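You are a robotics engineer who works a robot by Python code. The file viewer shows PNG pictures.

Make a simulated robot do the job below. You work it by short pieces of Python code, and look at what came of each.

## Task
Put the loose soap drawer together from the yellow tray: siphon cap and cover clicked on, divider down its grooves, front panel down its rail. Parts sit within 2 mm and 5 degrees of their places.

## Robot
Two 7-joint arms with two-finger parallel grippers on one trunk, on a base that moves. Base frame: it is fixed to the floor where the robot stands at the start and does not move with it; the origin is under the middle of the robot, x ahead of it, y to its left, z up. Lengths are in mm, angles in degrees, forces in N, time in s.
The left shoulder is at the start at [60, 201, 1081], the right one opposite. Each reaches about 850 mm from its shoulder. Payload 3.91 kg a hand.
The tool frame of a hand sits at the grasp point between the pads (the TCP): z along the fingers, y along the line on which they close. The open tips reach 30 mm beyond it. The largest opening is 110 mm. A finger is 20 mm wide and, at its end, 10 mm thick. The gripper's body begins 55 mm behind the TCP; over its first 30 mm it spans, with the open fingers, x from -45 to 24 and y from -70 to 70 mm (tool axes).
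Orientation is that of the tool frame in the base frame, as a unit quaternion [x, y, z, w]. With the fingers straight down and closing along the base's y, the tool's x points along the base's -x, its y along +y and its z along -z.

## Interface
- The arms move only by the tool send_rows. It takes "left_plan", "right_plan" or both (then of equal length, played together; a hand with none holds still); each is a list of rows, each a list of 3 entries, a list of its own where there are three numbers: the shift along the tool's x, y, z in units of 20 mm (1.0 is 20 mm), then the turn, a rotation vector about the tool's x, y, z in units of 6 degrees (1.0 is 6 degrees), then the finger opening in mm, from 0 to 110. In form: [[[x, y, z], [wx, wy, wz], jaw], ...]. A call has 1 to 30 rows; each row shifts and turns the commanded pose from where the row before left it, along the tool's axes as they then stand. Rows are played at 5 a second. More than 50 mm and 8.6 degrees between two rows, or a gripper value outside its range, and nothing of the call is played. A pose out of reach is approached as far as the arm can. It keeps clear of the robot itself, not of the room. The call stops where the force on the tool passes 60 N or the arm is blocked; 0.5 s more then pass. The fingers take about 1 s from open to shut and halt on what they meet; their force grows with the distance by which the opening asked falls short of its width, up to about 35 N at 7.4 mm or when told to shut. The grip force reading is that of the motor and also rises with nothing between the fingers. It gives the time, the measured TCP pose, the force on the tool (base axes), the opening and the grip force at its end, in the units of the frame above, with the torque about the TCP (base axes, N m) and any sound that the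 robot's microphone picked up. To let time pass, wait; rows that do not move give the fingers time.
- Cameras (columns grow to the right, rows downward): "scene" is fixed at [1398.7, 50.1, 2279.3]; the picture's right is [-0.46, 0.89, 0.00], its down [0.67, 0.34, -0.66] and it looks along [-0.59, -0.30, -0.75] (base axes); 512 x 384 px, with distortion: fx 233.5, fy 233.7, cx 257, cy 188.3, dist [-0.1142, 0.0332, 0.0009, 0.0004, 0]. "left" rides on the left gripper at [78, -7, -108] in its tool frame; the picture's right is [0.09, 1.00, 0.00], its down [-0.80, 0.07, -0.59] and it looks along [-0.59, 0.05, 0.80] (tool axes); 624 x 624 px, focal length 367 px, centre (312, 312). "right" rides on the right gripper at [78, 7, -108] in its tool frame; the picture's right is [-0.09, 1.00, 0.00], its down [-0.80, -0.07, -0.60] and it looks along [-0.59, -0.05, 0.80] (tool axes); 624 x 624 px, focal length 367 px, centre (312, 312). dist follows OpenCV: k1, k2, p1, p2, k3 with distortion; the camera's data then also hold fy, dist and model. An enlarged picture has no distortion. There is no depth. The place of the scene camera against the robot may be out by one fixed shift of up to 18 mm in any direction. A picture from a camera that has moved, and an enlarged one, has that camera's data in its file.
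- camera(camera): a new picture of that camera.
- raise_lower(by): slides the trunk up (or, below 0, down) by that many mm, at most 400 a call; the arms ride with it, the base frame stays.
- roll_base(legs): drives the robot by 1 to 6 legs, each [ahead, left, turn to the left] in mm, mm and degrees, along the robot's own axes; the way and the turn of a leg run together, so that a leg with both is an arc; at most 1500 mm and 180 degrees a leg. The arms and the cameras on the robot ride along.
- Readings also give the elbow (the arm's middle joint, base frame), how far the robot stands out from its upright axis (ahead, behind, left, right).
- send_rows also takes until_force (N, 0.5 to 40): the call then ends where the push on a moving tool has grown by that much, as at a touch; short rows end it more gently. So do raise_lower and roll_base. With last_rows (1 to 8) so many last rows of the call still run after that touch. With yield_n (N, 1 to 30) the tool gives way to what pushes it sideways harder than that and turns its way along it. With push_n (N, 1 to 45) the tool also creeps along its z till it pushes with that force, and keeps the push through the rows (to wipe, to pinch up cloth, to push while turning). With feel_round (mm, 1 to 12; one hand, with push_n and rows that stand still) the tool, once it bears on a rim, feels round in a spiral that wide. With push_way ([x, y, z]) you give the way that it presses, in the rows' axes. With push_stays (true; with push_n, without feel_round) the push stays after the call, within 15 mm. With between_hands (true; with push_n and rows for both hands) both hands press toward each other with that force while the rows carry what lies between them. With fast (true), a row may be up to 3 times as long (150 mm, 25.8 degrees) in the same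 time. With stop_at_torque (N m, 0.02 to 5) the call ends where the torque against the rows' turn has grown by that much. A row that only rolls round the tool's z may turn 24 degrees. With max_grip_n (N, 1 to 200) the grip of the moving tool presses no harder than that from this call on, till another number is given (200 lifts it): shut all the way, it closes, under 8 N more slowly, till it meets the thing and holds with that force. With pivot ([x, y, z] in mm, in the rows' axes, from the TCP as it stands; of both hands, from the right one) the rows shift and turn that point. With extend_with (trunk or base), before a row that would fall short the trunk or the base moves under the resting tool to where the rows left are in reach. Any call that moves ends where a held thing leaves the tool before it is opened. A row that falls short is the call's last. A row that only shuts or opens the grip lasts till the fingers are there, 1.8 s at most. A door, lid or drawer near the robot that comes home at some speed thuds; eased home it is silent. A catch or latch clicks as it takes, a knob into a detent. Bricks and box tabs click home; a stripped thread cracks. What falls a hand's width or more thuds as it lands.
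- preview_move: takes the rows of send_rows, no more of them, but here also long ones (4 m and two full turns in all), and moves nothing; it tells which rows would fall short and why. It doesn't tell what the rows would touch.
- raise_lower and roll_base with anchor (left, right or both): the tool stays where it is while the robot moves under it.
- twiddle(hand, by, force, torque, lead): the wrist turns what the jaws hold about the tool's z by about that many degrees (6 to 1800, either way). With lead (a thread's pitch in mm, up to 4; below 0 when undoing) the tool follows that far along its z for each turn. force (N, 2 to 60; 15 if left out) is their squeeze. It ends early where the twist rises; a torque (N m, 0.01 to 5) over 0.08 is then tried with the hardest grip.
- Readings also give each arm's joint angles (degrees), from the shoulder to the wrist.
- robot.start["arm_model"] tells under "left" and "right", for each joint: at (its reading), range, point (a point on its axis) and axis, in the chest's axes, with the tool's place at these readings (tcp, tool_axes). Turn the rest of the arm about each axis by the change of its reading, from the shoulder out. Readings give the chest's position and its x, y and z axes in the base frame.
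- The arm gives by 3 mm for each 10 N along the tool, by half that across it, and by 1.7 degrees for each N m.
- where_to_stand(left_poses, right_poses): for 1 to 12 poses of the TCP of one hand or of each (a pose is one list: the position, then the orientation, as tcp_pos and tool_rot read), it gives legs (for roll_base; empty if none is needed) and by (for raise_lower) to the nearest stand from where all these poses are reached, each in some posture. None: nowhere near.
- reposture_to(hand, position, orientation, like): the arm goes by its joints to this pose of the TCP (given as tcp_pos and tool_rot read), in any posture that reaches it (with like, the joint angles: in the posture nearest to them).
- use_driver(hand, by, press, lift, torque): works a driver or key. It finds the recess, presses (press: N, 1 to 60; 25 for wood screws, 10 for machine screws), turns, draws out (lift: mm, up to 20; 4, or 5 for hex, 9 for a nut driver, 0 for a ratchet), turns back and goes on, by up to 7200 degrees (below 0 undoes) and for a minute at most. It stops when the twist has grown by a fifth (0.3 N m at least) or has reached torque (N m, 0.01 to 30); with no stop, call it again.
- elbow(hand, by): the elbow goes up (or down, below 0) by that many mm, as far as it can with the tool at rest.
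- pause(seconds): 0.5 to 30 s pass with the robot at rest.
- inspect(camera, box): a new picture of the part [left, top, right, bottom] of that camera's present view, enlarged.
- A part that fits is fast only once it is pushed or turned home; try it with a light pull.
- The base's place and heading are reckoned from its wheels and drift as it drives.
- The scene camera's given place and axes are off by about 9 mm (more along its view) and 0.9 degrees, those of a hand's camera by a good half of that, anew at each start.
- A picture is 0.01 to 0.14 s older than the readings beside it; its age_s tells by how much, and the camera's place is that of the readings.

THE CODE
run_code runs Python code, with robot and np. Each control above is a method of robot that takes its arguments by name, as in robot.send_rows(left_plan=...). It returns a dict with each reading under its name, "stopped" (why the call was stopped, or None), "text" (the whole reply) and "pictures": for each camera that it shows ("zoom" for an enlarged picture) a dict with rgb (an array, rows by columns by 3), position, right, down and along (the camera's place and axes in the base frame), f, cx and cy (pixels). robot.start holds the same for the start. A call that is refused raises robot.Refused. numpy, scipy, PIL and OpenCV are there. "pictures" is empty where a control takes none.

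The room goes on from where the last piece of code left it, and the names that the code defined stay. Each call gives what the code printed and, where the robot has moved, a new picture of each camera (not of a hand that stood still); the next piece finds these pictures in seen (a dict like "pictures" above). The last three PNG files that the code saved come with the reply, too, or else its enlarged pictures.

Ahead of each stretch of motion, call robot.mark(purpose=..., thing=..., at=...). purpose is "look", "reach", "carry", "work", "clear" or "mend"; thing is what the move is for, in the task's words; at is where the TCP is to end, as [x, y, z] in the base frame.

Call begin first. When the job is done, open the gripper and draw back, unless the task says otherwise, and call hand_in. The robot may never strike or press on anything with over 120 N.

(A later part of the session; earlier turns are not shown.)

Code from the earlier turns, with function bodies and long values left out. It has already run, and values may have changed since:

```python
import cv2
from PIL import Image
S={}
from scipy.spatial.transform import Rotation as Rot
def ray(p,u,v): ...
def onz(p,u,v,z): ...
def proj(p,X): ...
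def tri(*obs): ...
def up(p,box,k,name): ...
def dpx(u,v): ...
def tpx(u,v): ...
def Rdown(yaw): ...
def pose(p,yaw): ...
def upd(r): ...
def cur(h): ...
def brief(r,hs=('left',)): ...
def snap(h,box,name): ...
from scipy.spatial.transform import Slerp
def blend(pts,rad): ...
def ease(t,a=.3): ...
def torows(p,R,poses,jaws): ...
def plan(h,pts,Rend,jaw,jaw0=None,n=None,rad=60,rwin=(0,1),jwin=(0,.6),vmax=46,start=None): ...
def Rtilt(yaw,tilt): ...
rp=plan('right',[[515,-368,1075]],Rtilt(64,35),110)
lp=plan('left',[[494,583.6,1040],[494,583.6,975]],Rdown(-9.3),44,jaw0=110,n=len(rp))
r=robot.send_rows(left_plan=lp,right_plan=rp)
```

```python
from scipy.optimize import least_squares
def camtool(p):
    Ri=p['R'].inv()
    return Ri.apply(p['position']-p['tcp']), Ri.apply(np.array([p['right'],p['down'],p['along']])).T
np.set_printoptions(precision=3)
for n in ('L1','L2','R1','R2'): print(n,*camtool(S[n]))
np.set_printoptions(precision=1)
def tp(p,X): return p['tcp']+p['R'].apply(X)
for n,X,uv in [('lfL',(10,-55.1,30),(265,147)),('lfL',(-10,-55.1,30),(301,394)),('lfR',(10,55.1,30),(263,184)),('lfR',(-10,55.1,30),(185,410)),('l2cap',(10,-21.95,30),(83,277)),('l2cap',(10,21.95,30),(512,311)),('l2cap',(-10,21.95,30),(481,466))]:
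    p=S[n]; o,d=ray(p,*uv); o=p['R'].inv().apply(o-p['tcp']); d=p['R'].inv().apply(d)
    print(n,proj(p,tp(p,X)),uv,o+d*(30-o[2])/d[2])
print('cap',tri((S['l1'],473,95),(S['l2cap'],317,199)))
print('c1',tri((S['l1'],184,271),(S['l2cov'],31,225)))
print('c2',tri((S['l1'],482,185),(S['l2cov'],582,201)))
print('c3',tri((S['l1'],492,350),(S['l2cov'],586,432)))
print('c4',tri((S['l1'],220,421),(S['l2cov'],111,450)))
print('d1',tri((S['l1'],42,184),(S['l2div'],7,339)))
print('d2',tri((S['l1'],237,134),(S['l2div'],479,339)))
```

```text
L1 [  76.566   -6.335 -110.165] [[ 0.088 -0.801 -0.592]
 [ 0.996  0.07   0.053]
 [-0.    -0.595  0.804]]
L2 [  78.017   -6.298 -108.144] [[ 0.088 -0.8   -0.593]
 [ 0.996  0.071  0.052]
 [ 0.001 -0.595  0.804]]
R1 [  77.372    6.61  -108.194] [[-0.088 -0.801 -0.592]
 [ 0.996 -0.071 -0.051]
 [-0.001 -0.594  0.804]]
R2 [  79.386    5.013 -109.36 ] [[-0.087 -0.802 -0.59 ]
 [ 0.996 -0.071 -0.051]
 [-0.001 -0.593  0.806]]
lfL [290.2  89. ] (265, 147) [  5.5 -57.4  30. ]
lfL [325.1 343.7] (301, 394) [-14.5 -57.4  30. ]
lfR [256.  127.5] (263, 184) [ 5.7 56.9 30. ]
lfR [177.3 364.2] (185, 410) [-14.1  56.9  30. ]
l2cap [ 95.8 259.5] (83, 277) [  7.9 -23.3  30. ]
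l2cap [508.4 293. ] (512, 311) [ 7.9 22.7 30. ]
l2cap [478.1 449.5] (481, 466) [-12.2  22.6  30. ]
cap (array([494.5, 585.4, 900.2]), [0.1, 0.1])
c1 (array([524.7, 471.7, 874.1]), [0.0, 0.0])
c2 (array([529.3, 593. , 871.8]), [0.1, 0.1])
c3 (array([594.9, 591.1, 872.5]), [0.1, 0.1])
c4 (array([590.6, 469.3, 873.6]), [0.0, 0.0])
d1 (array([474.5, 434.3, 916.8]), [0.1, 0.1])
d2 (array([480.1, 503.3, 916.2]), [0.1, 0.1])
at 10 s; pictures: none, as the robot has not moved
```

```python
print(r['pictures'].keys())
np.set_printoptions(precision=2)
for h in ('left','right'):
    if h in r['pictures']: print('move',h,r['pictures'][h]['position'])
    print('seen',h,S[h[0].upper()+'2']['position'])
q=robot.camera(camera='left'); print(q.keys(), q['text'], q['pictures']['left']['position'])
print(S['l2cap']['position'],S['l2cap']['right'],S['L2']['right'], S['l1']['position'],S['L1']['position'])
for n,h in (('L0','left'),('R0','right')):
    p=dict(robot.start['pictures'][h]); p['tcp']=np.array(robot.start[h+'_tcp_pos']); p['R']=Rot.from_quat(robot.start[h+'_tool_rot']); print(n,camtool(p)[0])
q=robot.preview_move(left_plan=[[[0,0,0],[0,0,0],44]]); print(q.keys())
```

```text
dict_keys([])
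seen left [ 415.1  589.  1085.5]
seen right [ 454.1 -479.7 1120.6]
dict_keys(['stopped', 'text', 'taken', 'pictures']) taken [ 415.1  589.  1085.5]
[ 415.1  589.  1085.5] [0.08 1.   0.  ] [0.08 1.   0.  ] [ 446.1  491.6 1267.2] [ 446.1  491.6 1267.2]
L0 [  78.1    -7.51 -107.49]
R0 [  77.62    6.96 -109.17]
dict_keys(['stopped', 'text', 'every row is in reach', 'pictures'])
at 10 s; pictures: scene
```

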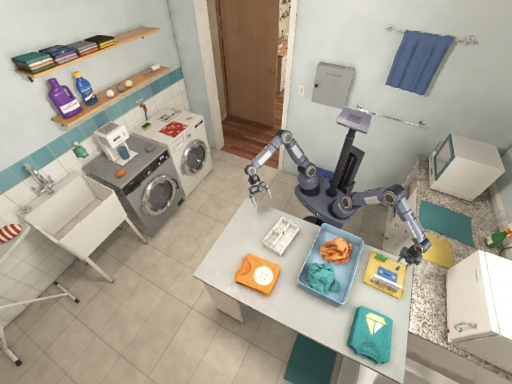

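```python
MNT={}
for h,n,c in (('left','L2',(78,-7,-108)),('right','R1',(78,7,-108))):
    al=np.array([-0.5922,0.0522*(1 if h=='left' else -1),0.8041]); al/=np.linalg.norm(al)
    rt=np.array([0.0878*(1 if h=='left' else -1),0.9961,0]); rt-=al*(rt@al); rt/=np.linalg.norm(rt)
    MNT[h]=(np.array(c,float),np.stack([rt,np.cross(al,rt),al],1))
def tray_(p,u,v,h='left'):
    c,M=MNT[h]; d=M@np.array([(u-p['cx'])/p['f'],(v-p['cy'])/p['f'],1]); return c,d/np.linalg.norm(d)
def tplane(p,u,v,ax,val,h='left'):
    o,d=tray_(p,u,v,h); return o+d*(val-o[ax])/d[ax]
p=S['l2cov']
for uv in [(358,166),(283,178),(252,266),(207,271),(97,520),(228,555)]:
    print(uv,tplane(p,*uv,0,7.9))
up(S['r2a'],(0,0,624,624),1.5,'a.png'); up(S['r2b'],(0,0,624,624),1.5,'b.png'); up(S['r1b'],(0,0,624,624),1.5,'c.png')
```

```text
(358, 166) [  7.9  -24.3   30.45]
(283, 178) [  7.9  -33.73  25.16]
(252, 266) [  7.9  -33.35   2.52]
(207, 271) [  7.9  -38.19   0.71]
(97, 520) [  7.9  -38.1  -40.18]
(228, 555) [  7.9  -26.2  -43.31]
at 10 s; pictures: a.png, b.png, c.png
```

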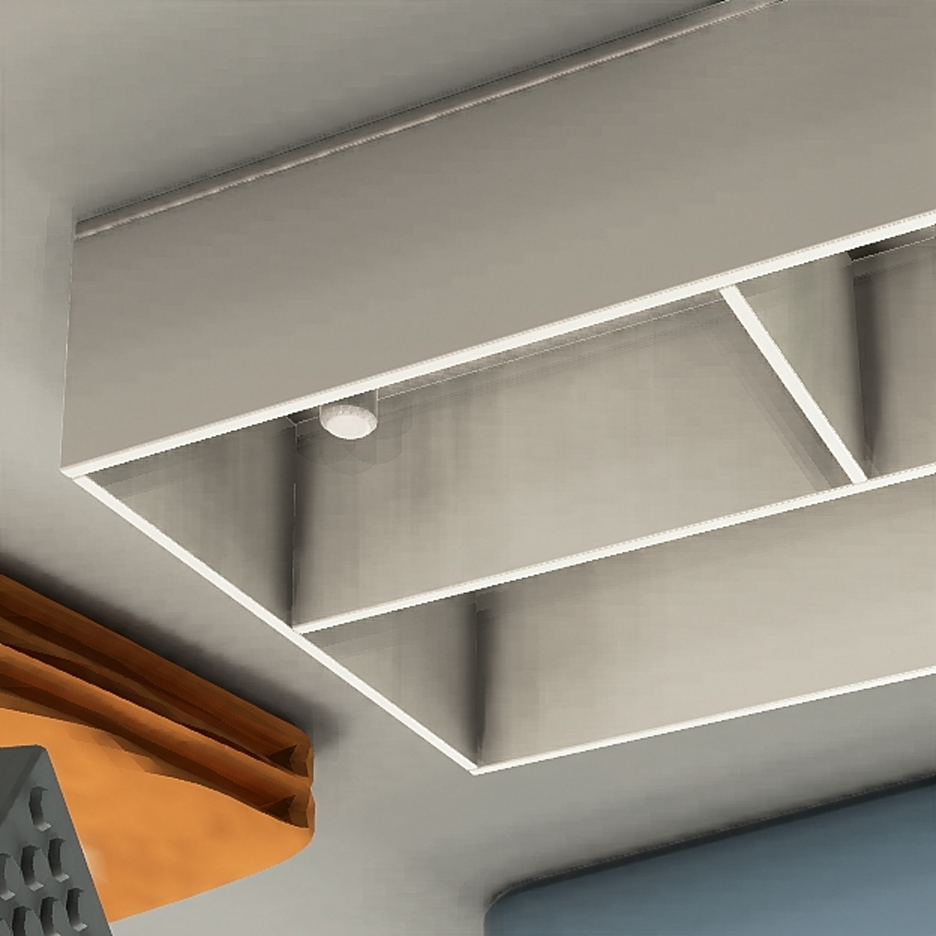

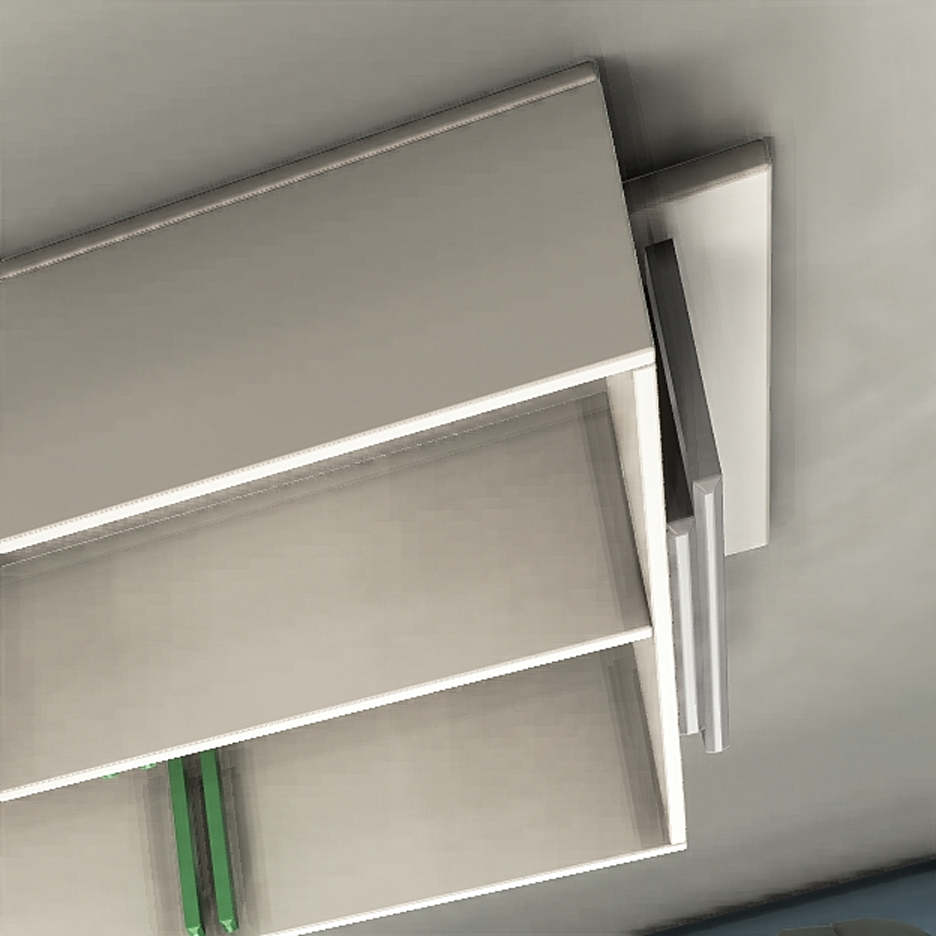

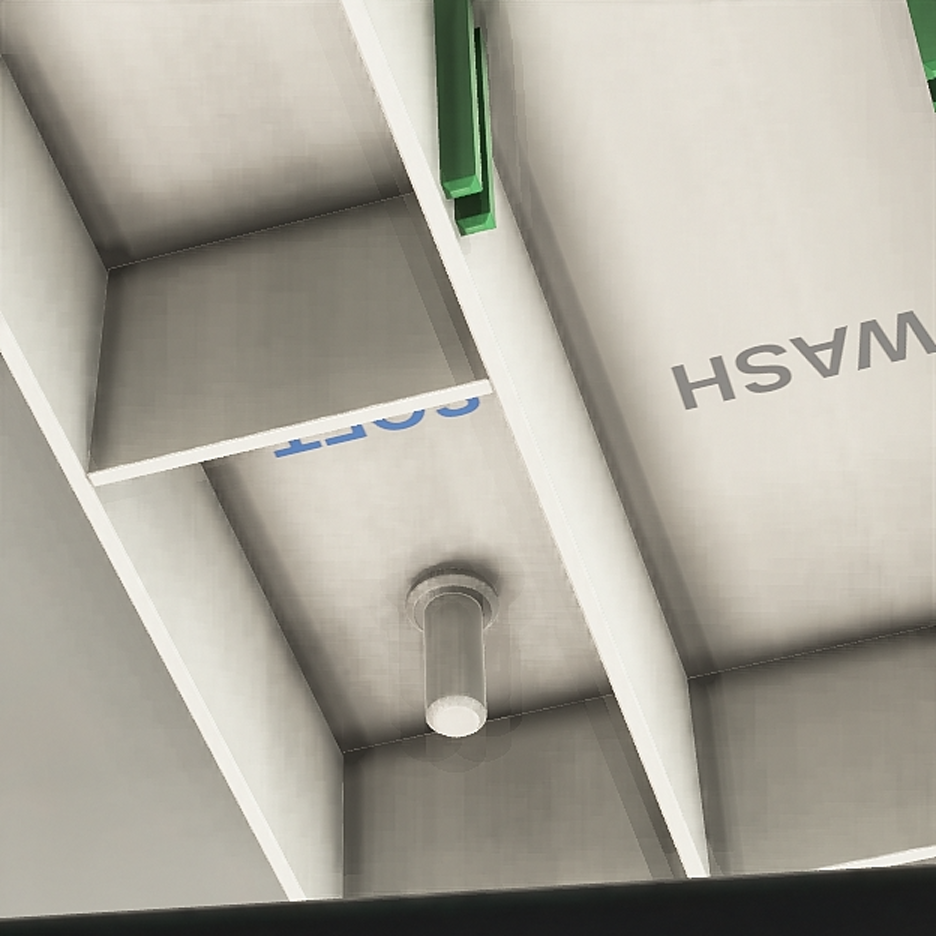

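```python
def rel(h,dtool=(0,0,0),dbase=(0,0,0)):
    p,R=cur(h); return p+R.apply(dtool)+np.array(dbase,float)
def go(h,pts,Rend,jaw,kw=None,**k):
    rows=plan(h,pts,Rend,jaw,**k)
    r=robot.send_rows(**{h+'_plan':rows},**(kw or {})); brief(r,(h,))
    extra=[l for l in r['text'].split('\n') if not l.startswith(('clock','left_','right_','left joints','right joints','trunk','robot x','stands','chest'))]
    print(len(rows),'rows',extra); return r
tgt=rel('left',(0.95,3.2,0),(0,0,-63))
robot.mark(purpose='reach',thing='siphon cap',at=list(tgt))
r=go('left',[tgt+[0,0,30],tgt],Rdown(-9.3),32,jaw0=44,n=5)
snap('left',[245,180,385,320],'l3cap')
snap('left',[80,200,400,400],'l3cov')
```

```text
t 11.2 stopped None
left [492.  586.3 913.7] yaw -9.29 lean -0.03 -0.34 F [0.6, -0.7, -0.4] T [-0.02, 0.02, 0.02] w 32.1 g 0.0 J [70.0, 24.5, -16.6, 87.8, 6.7, 49.0, -74.9]
5 rows ['stops so far: 1']
at 11 s; pictures: scene, left, 038_zoom.png, 039_zoom.png
```

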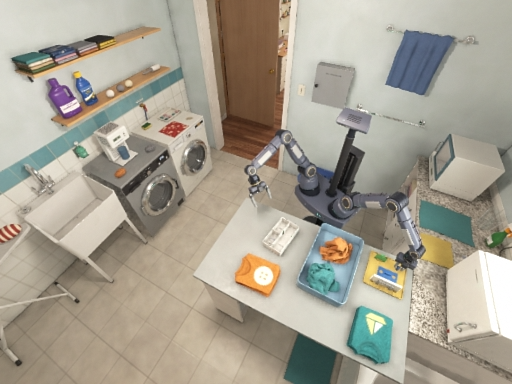

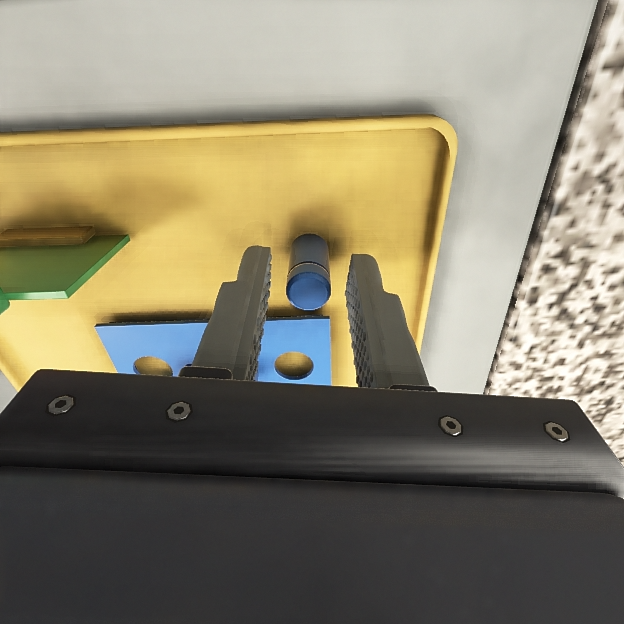

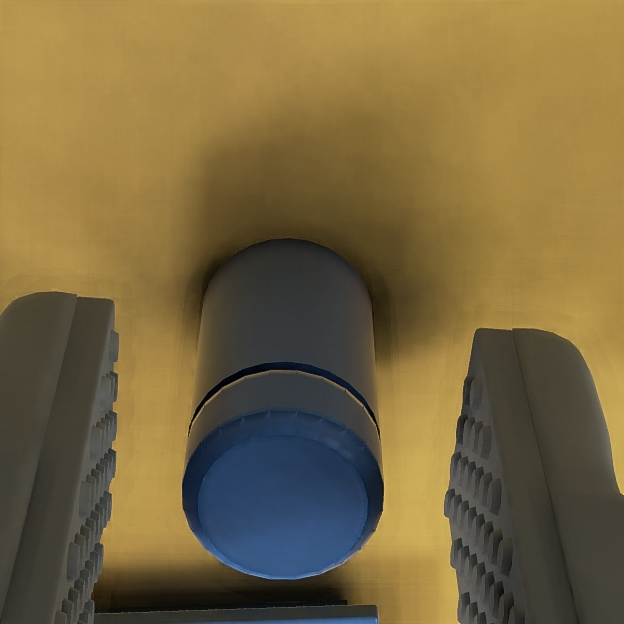

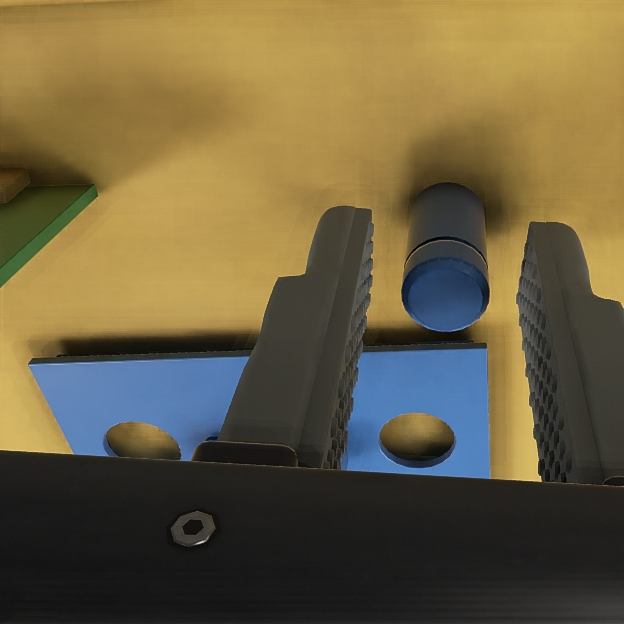

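```python
print('cap',tri((S['l1'],473,95),(S['l2cap'],317,199),(S['l3cap'],283,506)))
print('c1',tri((S['l1'],184,271),(S['l2cov'],31,225),(S['l3cov'],28,363)))
print('c2',tri((S['l1'],482,185),(S['l2cov'],582,201),(S['l3cov'],487,348)))
print(camtool(S['l3cap'])[0], S['l3cap']['position'])
for z in (12,14,16):
    print(z,tplane(S['l3cap'],283,506,2,z), tplane(S['l3cap'],198,506,2,z)-tplane(S['l3cap'],368,506,2,z))
for z in (50,52,54,56):
    print(z,tplane(S['l3cap'],290,238,2,z))
```

```text
cap (array([494.16, 584.88, 900.97]), [0.3, 0.6, 0.9])
c1 (array([524.21, 471.51, 874.77]), [0.5, 0.5, 0.9])
c2 (array([529.  , 592.52, 872.44]), [0.4, 0.4, 0.8])
[  77.84   -7.61 -107.69] [ 414.   592.  1021.4]
12 [-1.53 -1.37 12.  ] [ -1.31 -14.9    0.  ]
14 [-2.86 -1.27 14.  ] [ -1.33 -15.14   0.  ]
16 [-4.18 -1.18 16.  ] [ -1.36 -15.39   0.  ]
50 [ 6.56 -1.6  50.  ]
52 [ 5.66 -1.53 52.  ]
54 [ 4.75 -1.46 54.  ]
56 [ 3.85 -1.39 56.  ]
at 11 s; pictures: none, as the robot has not moved
```

```python
robot.mark(purpose='reach',thing='siphon cap',at=list(cur('left')[0]))
r=robot.send_rows(left_plan=[[[0,0,0],[0,0,0],0]]); brief(r)
snap('left',[245,180,385,320],'l4cap')
def k15(u,v): return ((u+.5)/1.5-.5,(v+.5)/1.5-.5)
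print('tube',tri((S['r1b'],*k15(456,721)),(S['r2a'],*k15(349,424))))
print('SOFT front right inner',tri((S['r1b'],*k15(95,485)),(S['r2a'],*k15(720,289))))
print('SOFT front left inner',tri((S['r1b'],*k15(492,392)),(S['r2a'],*k15(852,484))))
print('BL',tri((S['r1'],563,581),(S['r2a'],*k15(472,774))))
print('FL',tri((S['r1'],449,118),(S['r2b'],*k15(686,848))))
print('FR',tri((S['r1'],58,231),(S['r2b'],*k15(653,348))))
```

```text
t 11.9 stopped None
left [492.3 586.  913.9] yaw -9.29 lean -0.14 -0.33 F [0.3, 0.5, 0.1] T [0.02, -0.01, 0.02] w 17.0 g 35.0 J [69.9, 24.5, -16.7, 87.8, 6.6, 49.0, -74.8]
tube (array([ 688.45, -220.64,  890.32]), [2.2, 2.2])
SOFT front right inner (array([ 598.87, -236.89,  909.55]), [2.8, 2.8])
SOFT front left inner (array([ 608.2 , -177.32,  910.17]), [2.8, 2.8])
BL (array([ 740.08, -119.62,  909.22]), [2.3, 2.3])
FL (array([498.49, -82.79, 911.38]), [4.3, 4.3])
FR (array([ 476.55, -221.41,  910.71]), [4.3, 4.3])
at 12 s; pictures: scene, left, 042_zoom.png
```

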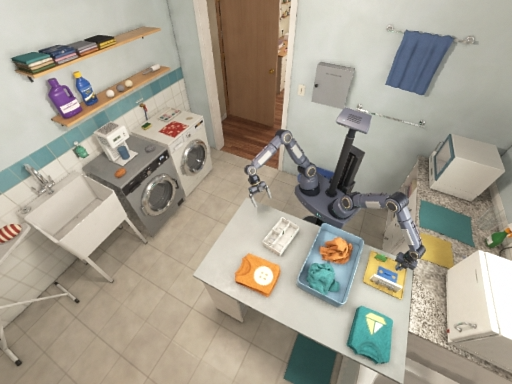

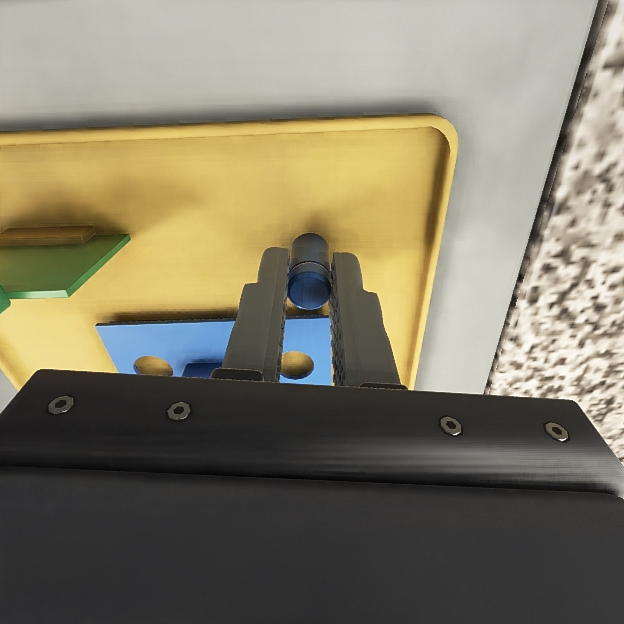

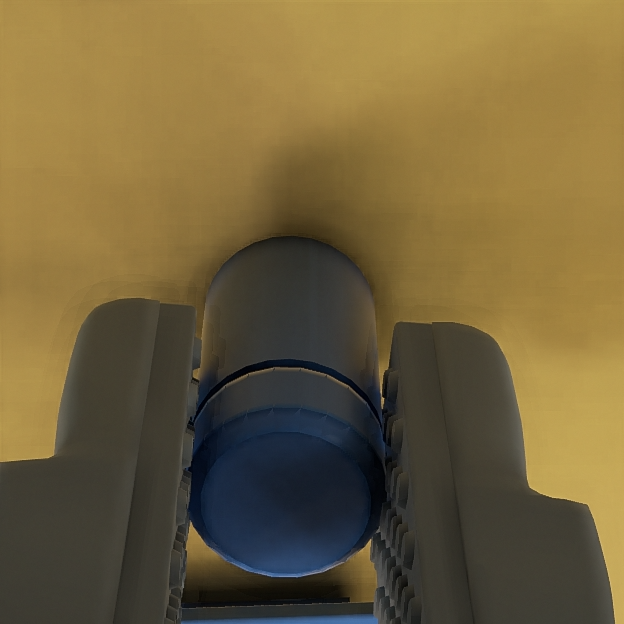

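```python
p,R=cur('left')
tgt=np.array([688,-221,990.])
rows=plan('left',[p+[0,0,155],[560,180,1070],[688,-221,1065],tgt],Rdown(-9.3),0,rad=[90,200,60])
print(len(rows),robot.preview_move(left_plan=rows)['text'])
robot.mark(purpose='carry',thing='siphon cap',at=list(tgt))
r=robot.send_rows(left_plan=rows); brief(r,('left','right'))
snap('left',[235,0,525,290],'l5all')
snap('left',[245,150,385,290],'l5cap')
snap('right',[150,130,350,330],'r5')
```

```text
28 every row is in reach
t 18.4 stopped None
left [ 689.9 -222.4  987.8] yaw -9.29 lean 0.26 0.32 F [-0.4, -0.3, -0.1] T [-0.02, -0.01, 0.01] w 16.9 g 35.4 J [-13.9, 65.9, 26.1, 48.0, -42.2, 82.4, 50.9]
right [ 513.6 -368.5 1076.1] yaw 63.73 lean 14.44 31.28 F [-0.3, 0.8, 1.2] T [0.0, -0.01, 0.03] w 110.0 g 0.2 J [13.6, 24.6, 6.8, 85.9, 13.2, 69.7, -98.4]
at 18 s; pictures: scene, left, 046_zoom.png, 047_zoom.png, 048_zoom.png
```

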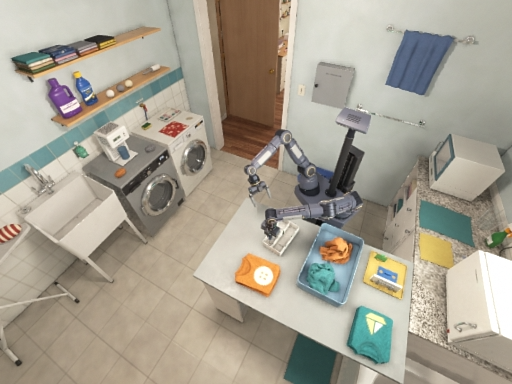

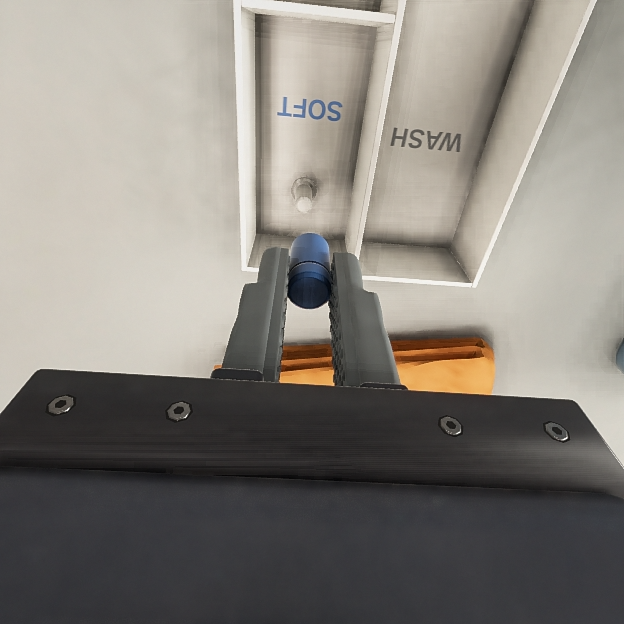

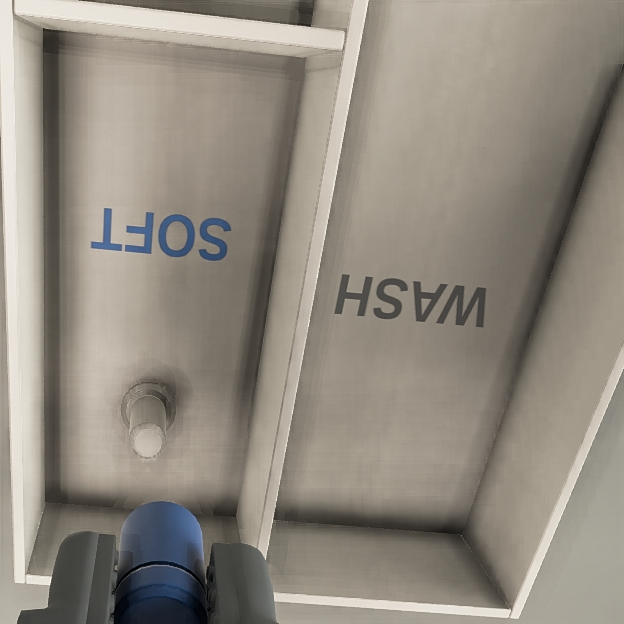

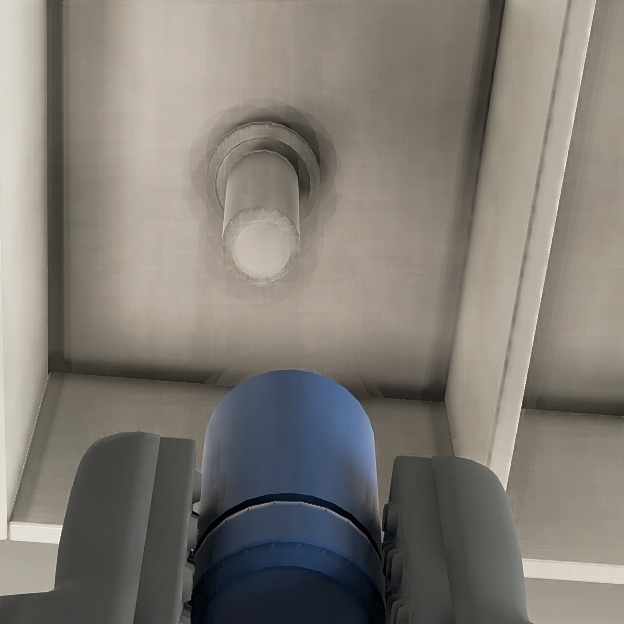

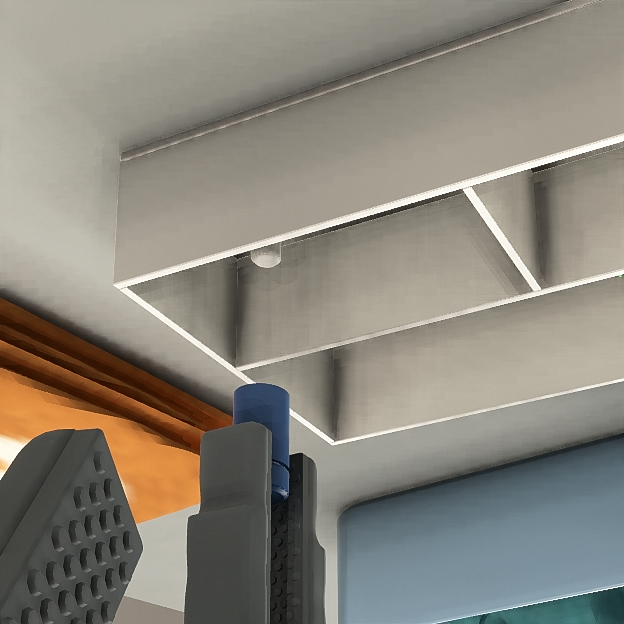

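```python
snap('right',[125,235,229,339],'rfL'); snap('right',[420,225,524,329],'rfR')
up(S['l5all'],(0,0,624,624),1.5,'a.png')
```

```text
at 18 s; pictures: a.png
```

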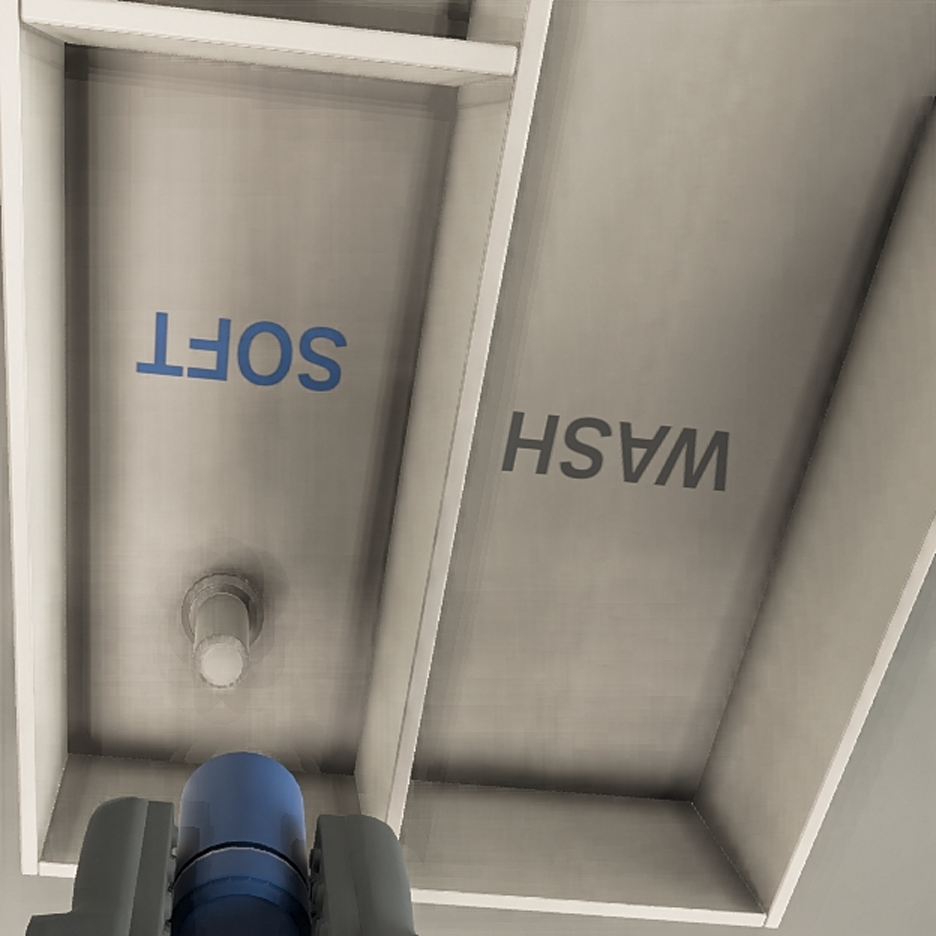

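```python
Image.fromarray(np.hstack([S['rfL']['rgb'],S['rfR']['rgb']])).save('a.png')
up(S['r5'],(100,170,400,560),2.5,'b.png')
```

```text
at 18 s; pictures: a.png, b.png
```

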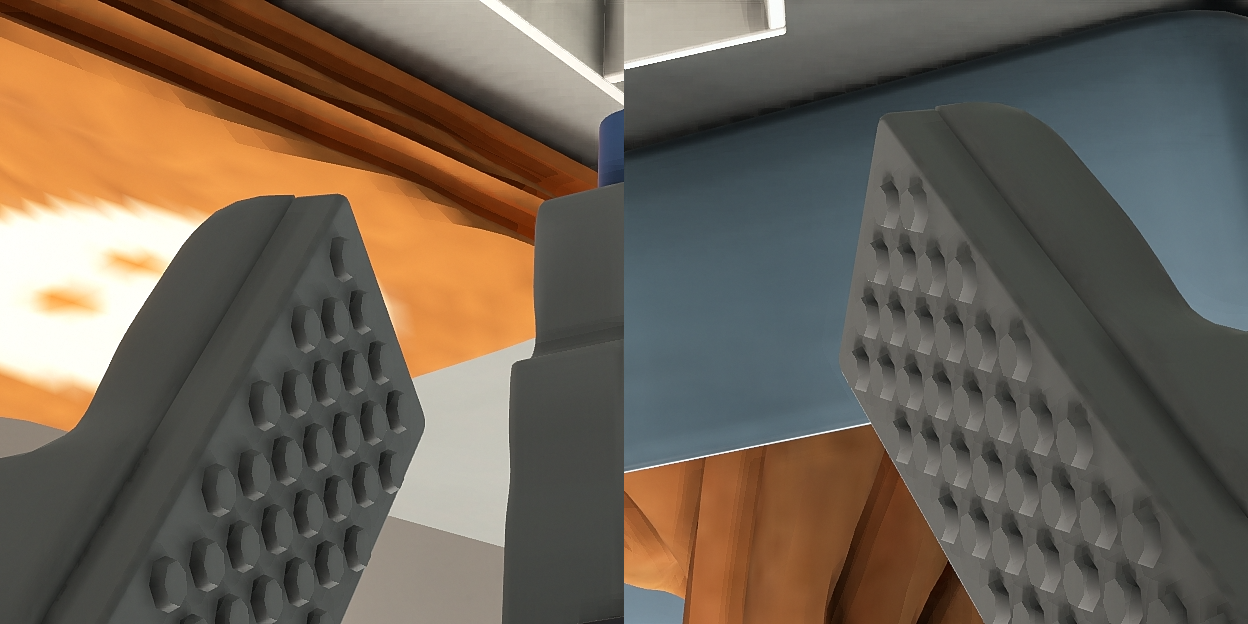

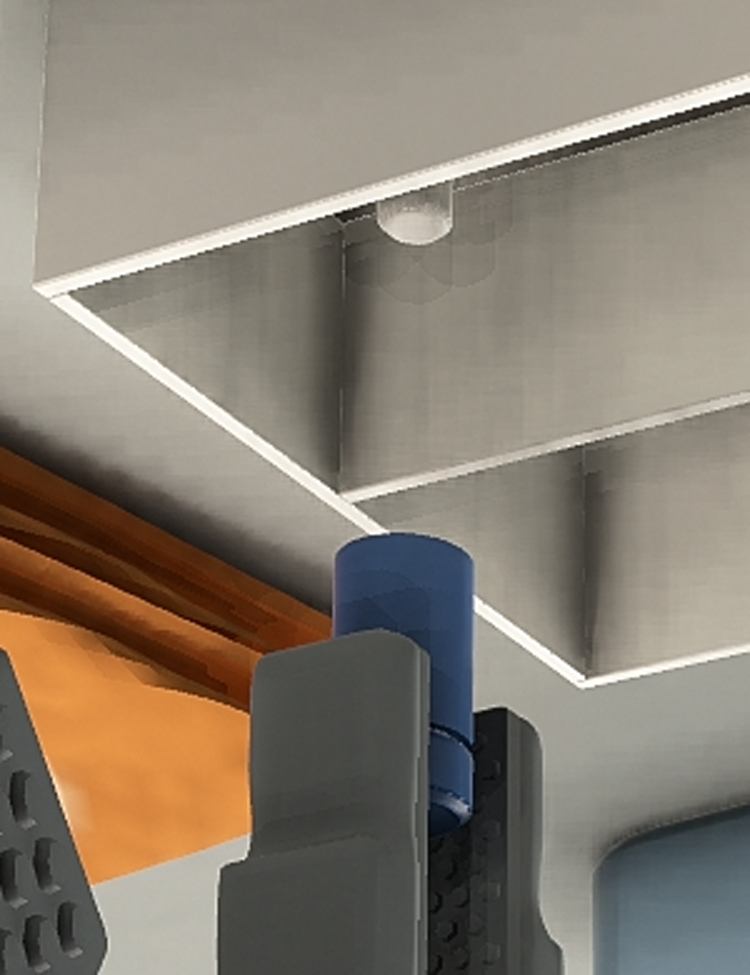

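```python
class BA:
    def __init__(s): s.P={}; s.pri={}; s.obs=[]; s.views={}
    def par(s,n,v,sig=None):
        s.P[n]=float(v)
        if sig: s.pri[n]=(float(v),sig)
    def view(s,pn):
        p=S[pn]; h='left' if pn[0] in 'lL' else 'right'
        key=h[0]+'_%.1f_%.1f_%.1f'%tuple(p['position'])
        if key not in s.views:
            c,M=MNT[h]; Rc=np.stack([p['right'],p['down'],p['along']],1)
            Rt=Rot.from_matrix(Rc@M.T); t=p['position']-Rt.apply(c)
            if np.linalg.norm(t-p['tcp'])<5:
                t=(t+p['tcp'])/2; Rt=Rot.concatenate([Rt,p['R']]).mean()
            s.views[key]=(h,t,Rt.as_matrix())
            for i in range(3): s.par(key+'t%d'%i,0,.6); s.par(key+'r%d'%i,0,.1)
        return key
    def tool(s,key,P=None):
        P=P or s.P; h,t,R=s.views[key]
        return t+np.array([P[key+'t%d'%i] for i in range(3)]), rv([P[key+'r%d'%i] for i in range(3)])@R
    def mount(s,h,P=None):
        P=P or s.P; c,M=MNT[h]
        return c+np.array([P[h+'t%d'%i] for i in range(3)]), rv([P[h+'r%d'%i] for i in range(3)])@M
    def cam(s,key,P=None):
        t,R=s.tool(key,P); c,M=s.mount(s.views[key][0],P); return t+R@c,R@M
    def add(s,pn,uv,fn,kind='pt',sig=1.5,tag=''):
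        s.obs.append((pn,s.view(pn),np.array(uv,float),fn,kind,sig,tag))
    def res(s,P,verbose=False):
        out=[];cams={k:s.cam(k,P) for k in s.views}; P=dict(P); P['T']={k:s.tool(k,P) for k in s.views}
        for pn,key,uv,fn,kind,sig,tag in s.obs:
            p=S[pn]; o,M=cams[key]; X=fn(P)
            if kind=='pt':
                x=(X-o)@M; e=np.array([p['cx']+p['f']*x[0]/x[2],p['cy']+p['f']*x[1]/x[2]])-uv
            else:
                uv2=np.atleast_2d(uv); d=np.stack([(uv2[:,0]-p['cx'])/p['f'],(uv2[:,1]-p['cy'])/p['f'],np.ones(len(uv2))],1)@M.T
                A,ax=X[0],X[1]; k=p['f']/((A-o)@M[:,2])
                if kind in('line','cyl'):
                    n=np.cross(d,ax); n/=np.linalg.norm(n,axis=1)[:,None]; e=n@(A-o)
                    if kind=='cyl': e=np.abs(e)-X[2]
                    e=e*k
                else:
                    Y=o+d*(((A-o)@ax)/(d@ax))[:,None]; e=(np.linalg.norm(Y-A,axis=1)-X[2])*k
            if verbose and np.abs(e).max()>verbose: print('  ',pn,tag,np.round(np.atleast_2d(uv)[0]),np.round(e[:6],1))
            out.append(e/sig)
        out.append(np.array([(P[n]-v)/sg for n,(v,sg) in s.pri.items()]))
        return np.concatenate(out)
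    def solve(s,verbose=3,free=None):
        N=[n for n in s.P if free is None or free(n)]
        f=lambda x:s.res({**s.P,**dict(zip(N,x))})
        r=least_squares(f,[s.P[n] for n in N],loss='soft_l1',f_scale=2,x_scale='jac',max_nfev=40)
        s.P.update(zip(N,r.x)); s.N=N; s.C=np.linalg.pinv(r.jac.T@r.jac); s.sd=dict(zip(N,np.sqrt(np.diag(s.C))))
        print('rms',np.sqrt(np.mean(r.fun**2))); s.res(s.P,verbose)
    def show(s,names): print(', '.join('%s %.2f±%.2f'%(n,s.P[n],s.sd.get(n,0)) for n in names))
    def ev(s,fn):
        def g(P): P=dict(P); P['T']={k:s.tool(k,P) for k in s.views}; return np.atleast_1d(fn(P))
        v=g(s.P); J=np.array([(g({**s.P,n:s.P[n]+1e-3})-v)/1e-3 for n in s.N]).T
        return v,np.sqrt(np.diag(J@s.C@J.T))
    def pic(s,pn):
        o,M=s.cam(s.view(pn)); p=dict(S[pn]); p.update(position=o,right=M[:,0],down=M[:,1],along=M[:,2]); return p
def rv(w): return cv2.Rodrigues(np.radians(np.array(w,float)))[0]
def rz(a): a=np.radians(a); c,s_=np.cos(a),np.sin(a); return np.array([[c,-s_,0],[s_,c,0],[0,0,1]])
def val(P,e): return eval(e,{},P) if isinstance(e,str) else e
def fr(name):
    def mk(a,b,z): 
        cs=[compile(str(e),'','eval') for e in (a,b,z)]
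        return lambda P: np.array([P[name+'x'],P[name+'y'],P[name+'z']])+rz(P[name+'yaw'])@np.array([eval(c,{},P) for c in cs])
    return mk
def intool(pn):
    key=B.view(pn)
    def mk(a,b,z):
        cs=[compile(str(e),'','eval') for e in (a,b,z)]
        return lambda P: P['T'][key][0]+P['T'][key][1]@np.array([eval(c,{},P) for c in cs])
    return mk
B=BA()
for h in('left','right'):
    for i in range(3): B.par(h+'t%d'%i,0,3); B.par(h+'r%d'%i,0,.5)
for n,v in dict(Dx=481,Dy=-222,Dz=910,Dyaw=-9.3,L=240,W=140,tw=2.5,am=121,bm=62.5,zf=-46,zb=-50,ta=205,tb=32,tz=-20).items(): B.par(n,v)
B.par('fo',1,.5);B.par('fz',30,.3);B.par('fw',10,.3)
Dp=fr('D')
DP=dict(FR=Dp(0,0,0),FL=Dp(0,'W',0),BL=Dp('L','W',0),BR=Dp('L',0,0),sFR=Dp('am','tw',0),sFL=Dp('am','bm',0),sBR=Dp('L-tw','tw',0),sBL=Dp('L-tw','bm',0),
 fBR=Dp('L-tw','tw','zf'),fBL=Dp('L-tw','bm','zf'),wBR=Dp('L-tw','bm+tw','zf'),wBL=Dp('L-tw','W-tw','zf'),pBR=Dp('am-tw','tw','zf'),fFR=Dp('am','tw','zf'),fFL=Dp('am','bm','zf'),tube=Dp('ta','tb','tz'),FRb=Dp(0,0,'zb'))
def addD(pn,d,k=lambda u,v:(u,v),DP_=None,sig=1.5):
    for n,uv in d.items(): B.add(pn,k(*uv),(DP_ or DP)[n],tag=n,sig=sig)
addD('r1',dict(FR=(58,231),FL=(449,118),BL=(563,581)))
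addD('r1b',dict(sFR=(95,485),sFL=(492,392),tube=(456,721),fBR=(344,752),wBR=(689,678),pBR=(108,269)),k15)
addD('r2a',dict(BR=(61,472),BL=(472,774),sFR=(720,289),sFL=(852,484),sBR=(88,477),sBL=(300,627),tube=(349,424)),k15)
addD('r2b',dict(FR=(653,348),FL=(686,848),FRb=(597,61)),k15)
addD('l5all',dict(BR=(23,874),BL=(777,927),sFR=(23,23),sFL=(514,74),fBR=(68,753),fBL=(355,774),wBL=(693,801),fFR=(65,43),fFL=(457,86)),k15)
addD('l5cap',dict(tube=(262,250),fBR=(49,373),fBL=(445,401),sBR=(10,521)))
k25=lambda u,v:(100+(u+.5)/2.5-.5,170+(v+.5)/2.5-.5)
addD('r5',dict(BR=(33,288),BL=(582,687),tube=(415,229),sBR=(66,292),sBL=(349,493)),k25)
addD('r5',dict(sFR=(463,190),sFL=(533,291)))
addD('rfR',dict(FL=(786-624,34)))
for pn,w,l in [('lfL',110.2,[(1,-1,265,147),(-1,-1,301,394)]),('lfR',110.2,[(1,1,263,184),(-1,1,185,410)]),('l2cap',43.9,[(1,-1,83,277),(1,1,512,311)]),('rfL',110,[(1,-1,344,193),(-1,-1,426,424)]),('rfR',110,[(1,1,882-624,112),(-1,1,838-624,370)])]:
    for sx,sy,u,v in l: B.add(pn,(u,v),intool(pn)('%d*fw'%sx,'%d*(%f+fo)'%(sy,w/2),'fz'),sig=2.5,tag='finger')
# cover and cap on the tray
for n,v in dict(Cx=560,Cy=531,Cz=873,Cyaw=-2,Ca=33,Cb=61,Kx=494,Ky=585,Kz=901).items(): B.par(n,v)
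Cp=fr('C'); CP=dict(c1=Cp('-Ca','-Cb',0),c2=Cp('-Ca','Cb',0),c3=Cp('Ca','Cb',0),c4=Cp('Ca','-Cb',0),cap=lambda P:np.array([P['Kx'],P['Ky'],P['Kz']]))
addD('l1',dict(c1=(184,271),c2=(482,185),c3=(492,350),c4=(220,421),cap=(473,95)),DP_=CP)
addD('l2cov',dict(c1=(31,225),c2=(582,201),c3=(586,432),c4=(111,450)),DP_=CP)
addD('l2cap',dict(cap=(317,199),c2=(374,321)),DP_=CP)
addD('l3cov',dict(c1=(28,363),c2=(487,348)),DP_=CP)
addD('l3cap',dict(cap=(283,506)),DP_=CP)
# held cap (tool frame)
for n,v in dict(kx=0,ky=0,kz=50,kr=9).items(): B.par(n,v)
k5=B.view('l5cap'); kb=intool('l5cap')('kx','ky','kz')
circ=lambda P:(kb(P),P['T'][k5][1][:,2],P['kr'])
B.add('l5cap',[(290,370),(240,382),(340,385)],circ,'circ',tag='capbot')
B.add('l5cap',[(203,450),(376,460)],circ,'cyl',tag='capside')
B.add('r5',[k25(405,533),k25(360,540),k25(450,541)],circ,'circ',tag='capbot')
B.add('r5',[k25(334,580),k25(473,580)],circ,'cyl',tag='capside')
import time; t0=time.time(); B.solve(); print(time.time()-t0)
B.show([n for n in B.P if '_' not in n])
print('tube - cap bottom',B.ev(lambda P:DP['tube'](P)-kb(P)))
print(B.tool(k5))
```

```text
rms 0.5447833670498058
   r2a sBL [200. 418.] [-4.4  0.1]
   r5 sBL [239. 367.] [-3.2  0.6]
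5.139730453491211
leftt0 0.99±0.54, leftr0 -0.12±0.13, leftt1 0.84±0.45, leftr1 0.09±0.17, leftt2 0.67±0.66, leftr2 0.07±0.10, rightt0 1.85±0.44, rightr0 0.15±0.10, rightt1 -3.35±0.37, rightr1 -0.61±0.11, rightt2 8.25±0.61, rightr2 0.23±0.09, Dx 477.76±0.51, Dy -224.56±0.51, Dz 910.17±0.70, Dyaw -9.23±0.10, L 239.33±0.59, W 139.29±0.44, tw 3.13±0.18, am 120.87±0.35, bm 63.17±0.25, zf -44.94±0.41, zb -48.81±0.51, ta 204.74±0.55, tb 33.06±0.25, tz -18.14±0.40, fo 0.85±0.22, fz 29.96±0.30, fw 9.79±0.08, Cx 556.98±1.10, Cy 532.31±0.59, Cz 873.97±1.48, Cyaw -1.80±0.17, Ca 32.63±0.26, Cb 60.36±0.39, Kx 492.21±0.96, Ky 586.15±0.46, Kz 901.68±1.77, kx 0.23±0.39, ky -0.01±0.13, kz 48.27±0.69, kr 8.98±0.12
tube - cap bottom (array([ -3.85,  -3.04, -47.74]), array([0.34, 0.23, 0.49]))
(array([ 689.04, -222.06,  988.03]), array([[-0.99,  0.16,  0.  ],
       [ 0.16,  0.99,  0.01],
       [-0.  ,  0.01, -1.  ]]))
at 18 s; pictures: none, as the robot has not moved
```

```python
tgt=rel('left',dbase=(-3.65,-2.8,-43.5))
robot.mark(purpose='carry',thing='siphon cap',at=list(tgt))
r=go('left',[tgt+[0,0,20],tgt],Rdown(-9.3),0,n=5)
snap('left',[215,50,575,410],'l6all')
snap('left',[235,170,395,330],'l6cap')
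snap('right',[175,160,285,270],'r6')
```

```text
t 19.8 stopped None
left [ 684.6 -223.7  943. ] yaw -9.40 lean -0.25 -0.21 F [-0.4, -0.6, 0.5] T [-0.01, -0.01, -0.01] w 16.9 g 35.7 J [-11.7, 68.7, 26.9, 51.5, -44.4, 76.9, 52.9]
5 rows ['stops so far: 1']
at 20 s; pictures: scene, left, 053_zoom.png, 054_zoom.png, 055_zoom.png
```

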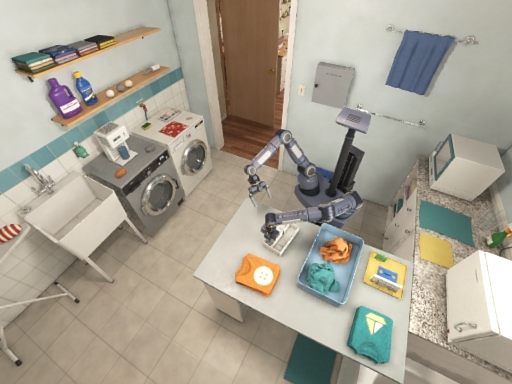

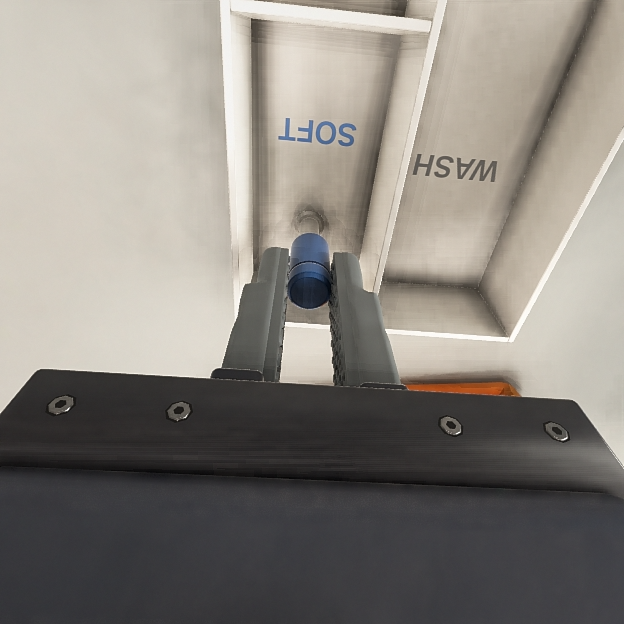

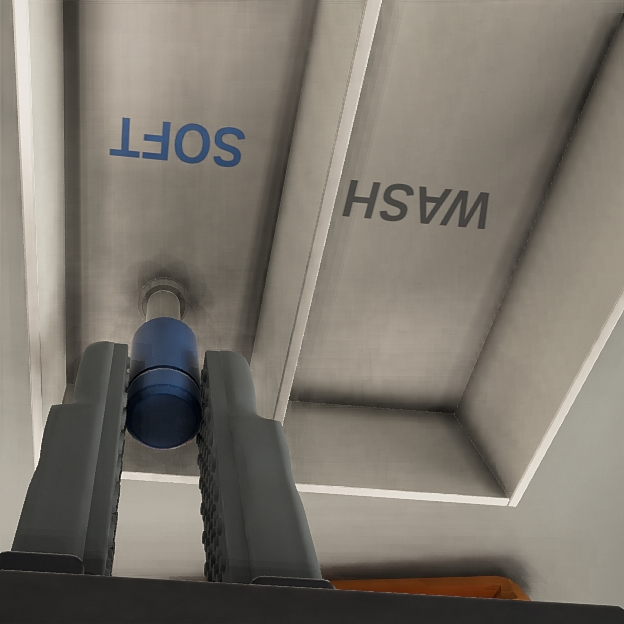

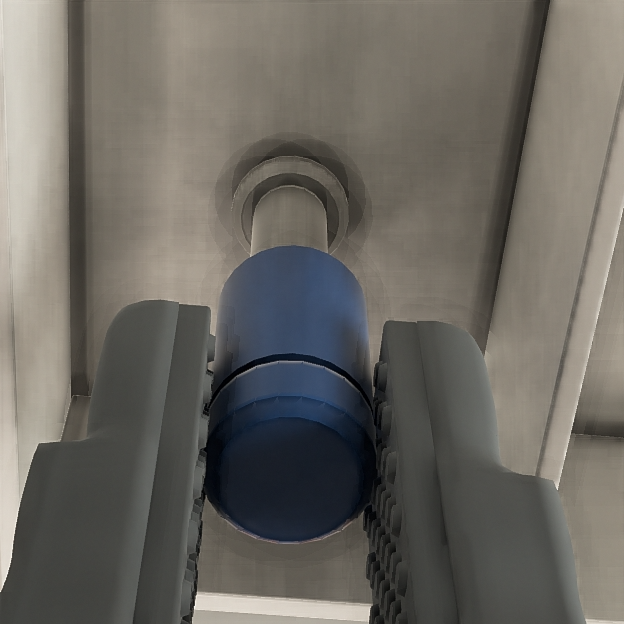

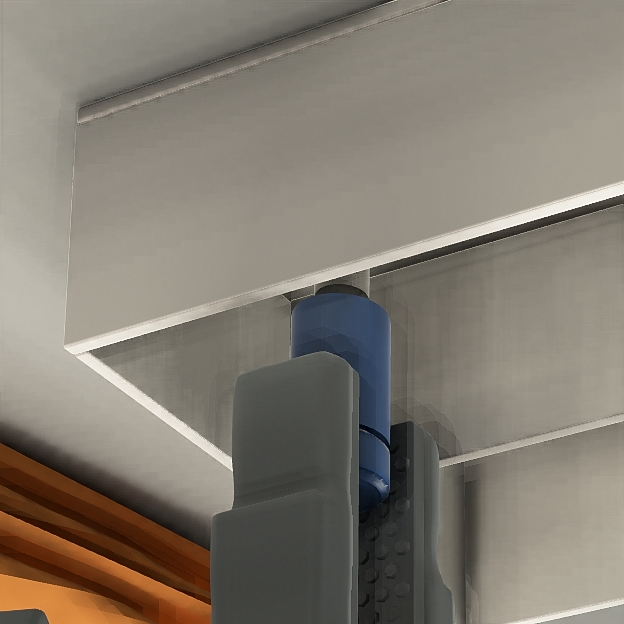

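```python
def steps(h,ds,jaw,kw=None):
    p,R=cur(h)
    rows=[[[float(x) for x in R.inv().apply(np.array(d,float))/20],[0,0,0],jaw] for d in ds]
    r=robot.send_rows(**{h+'_plan':rows},**(kw or {})); brief(r,(h,))
    print([l for l in r['text'].split('\n') if not l.startswith(('clock','left_','right_','left joints','right joints','trunk','robot x','stands','chest'))]); return r
robot.mark(purpose='work',thing='siphon cap',at=list(rel('left',dbase=(0,0,-29))))
r=steps('left',[(-.3,-.4,-2)]+[(0,0,-3)]+[(0,0,-4)]*4+[(0,0,-2)]*7,0,dict(until_force=18))
snap('left',[235,170,395,330],'l7cap')
snap('right',[175,140,295,260],'r7')
```

```text
t 22.6 stopped None
left [ 684.9 -224.1  915.2] yaw -9.17 lean 0.10 -0.24 F [-0.9, 3.0, 13.6] T [0.12, 0.03, -0.03] w 16.9 g 35.2 J [-11.2, 70.9, 25.7, 52.2, -44.8, 73.8, 53.3]
heard snap
['heard: snap', 'stops so far: 1']
at 23 s; pictures: scene, left, 058_zoom.png, 059_zoom.png
```

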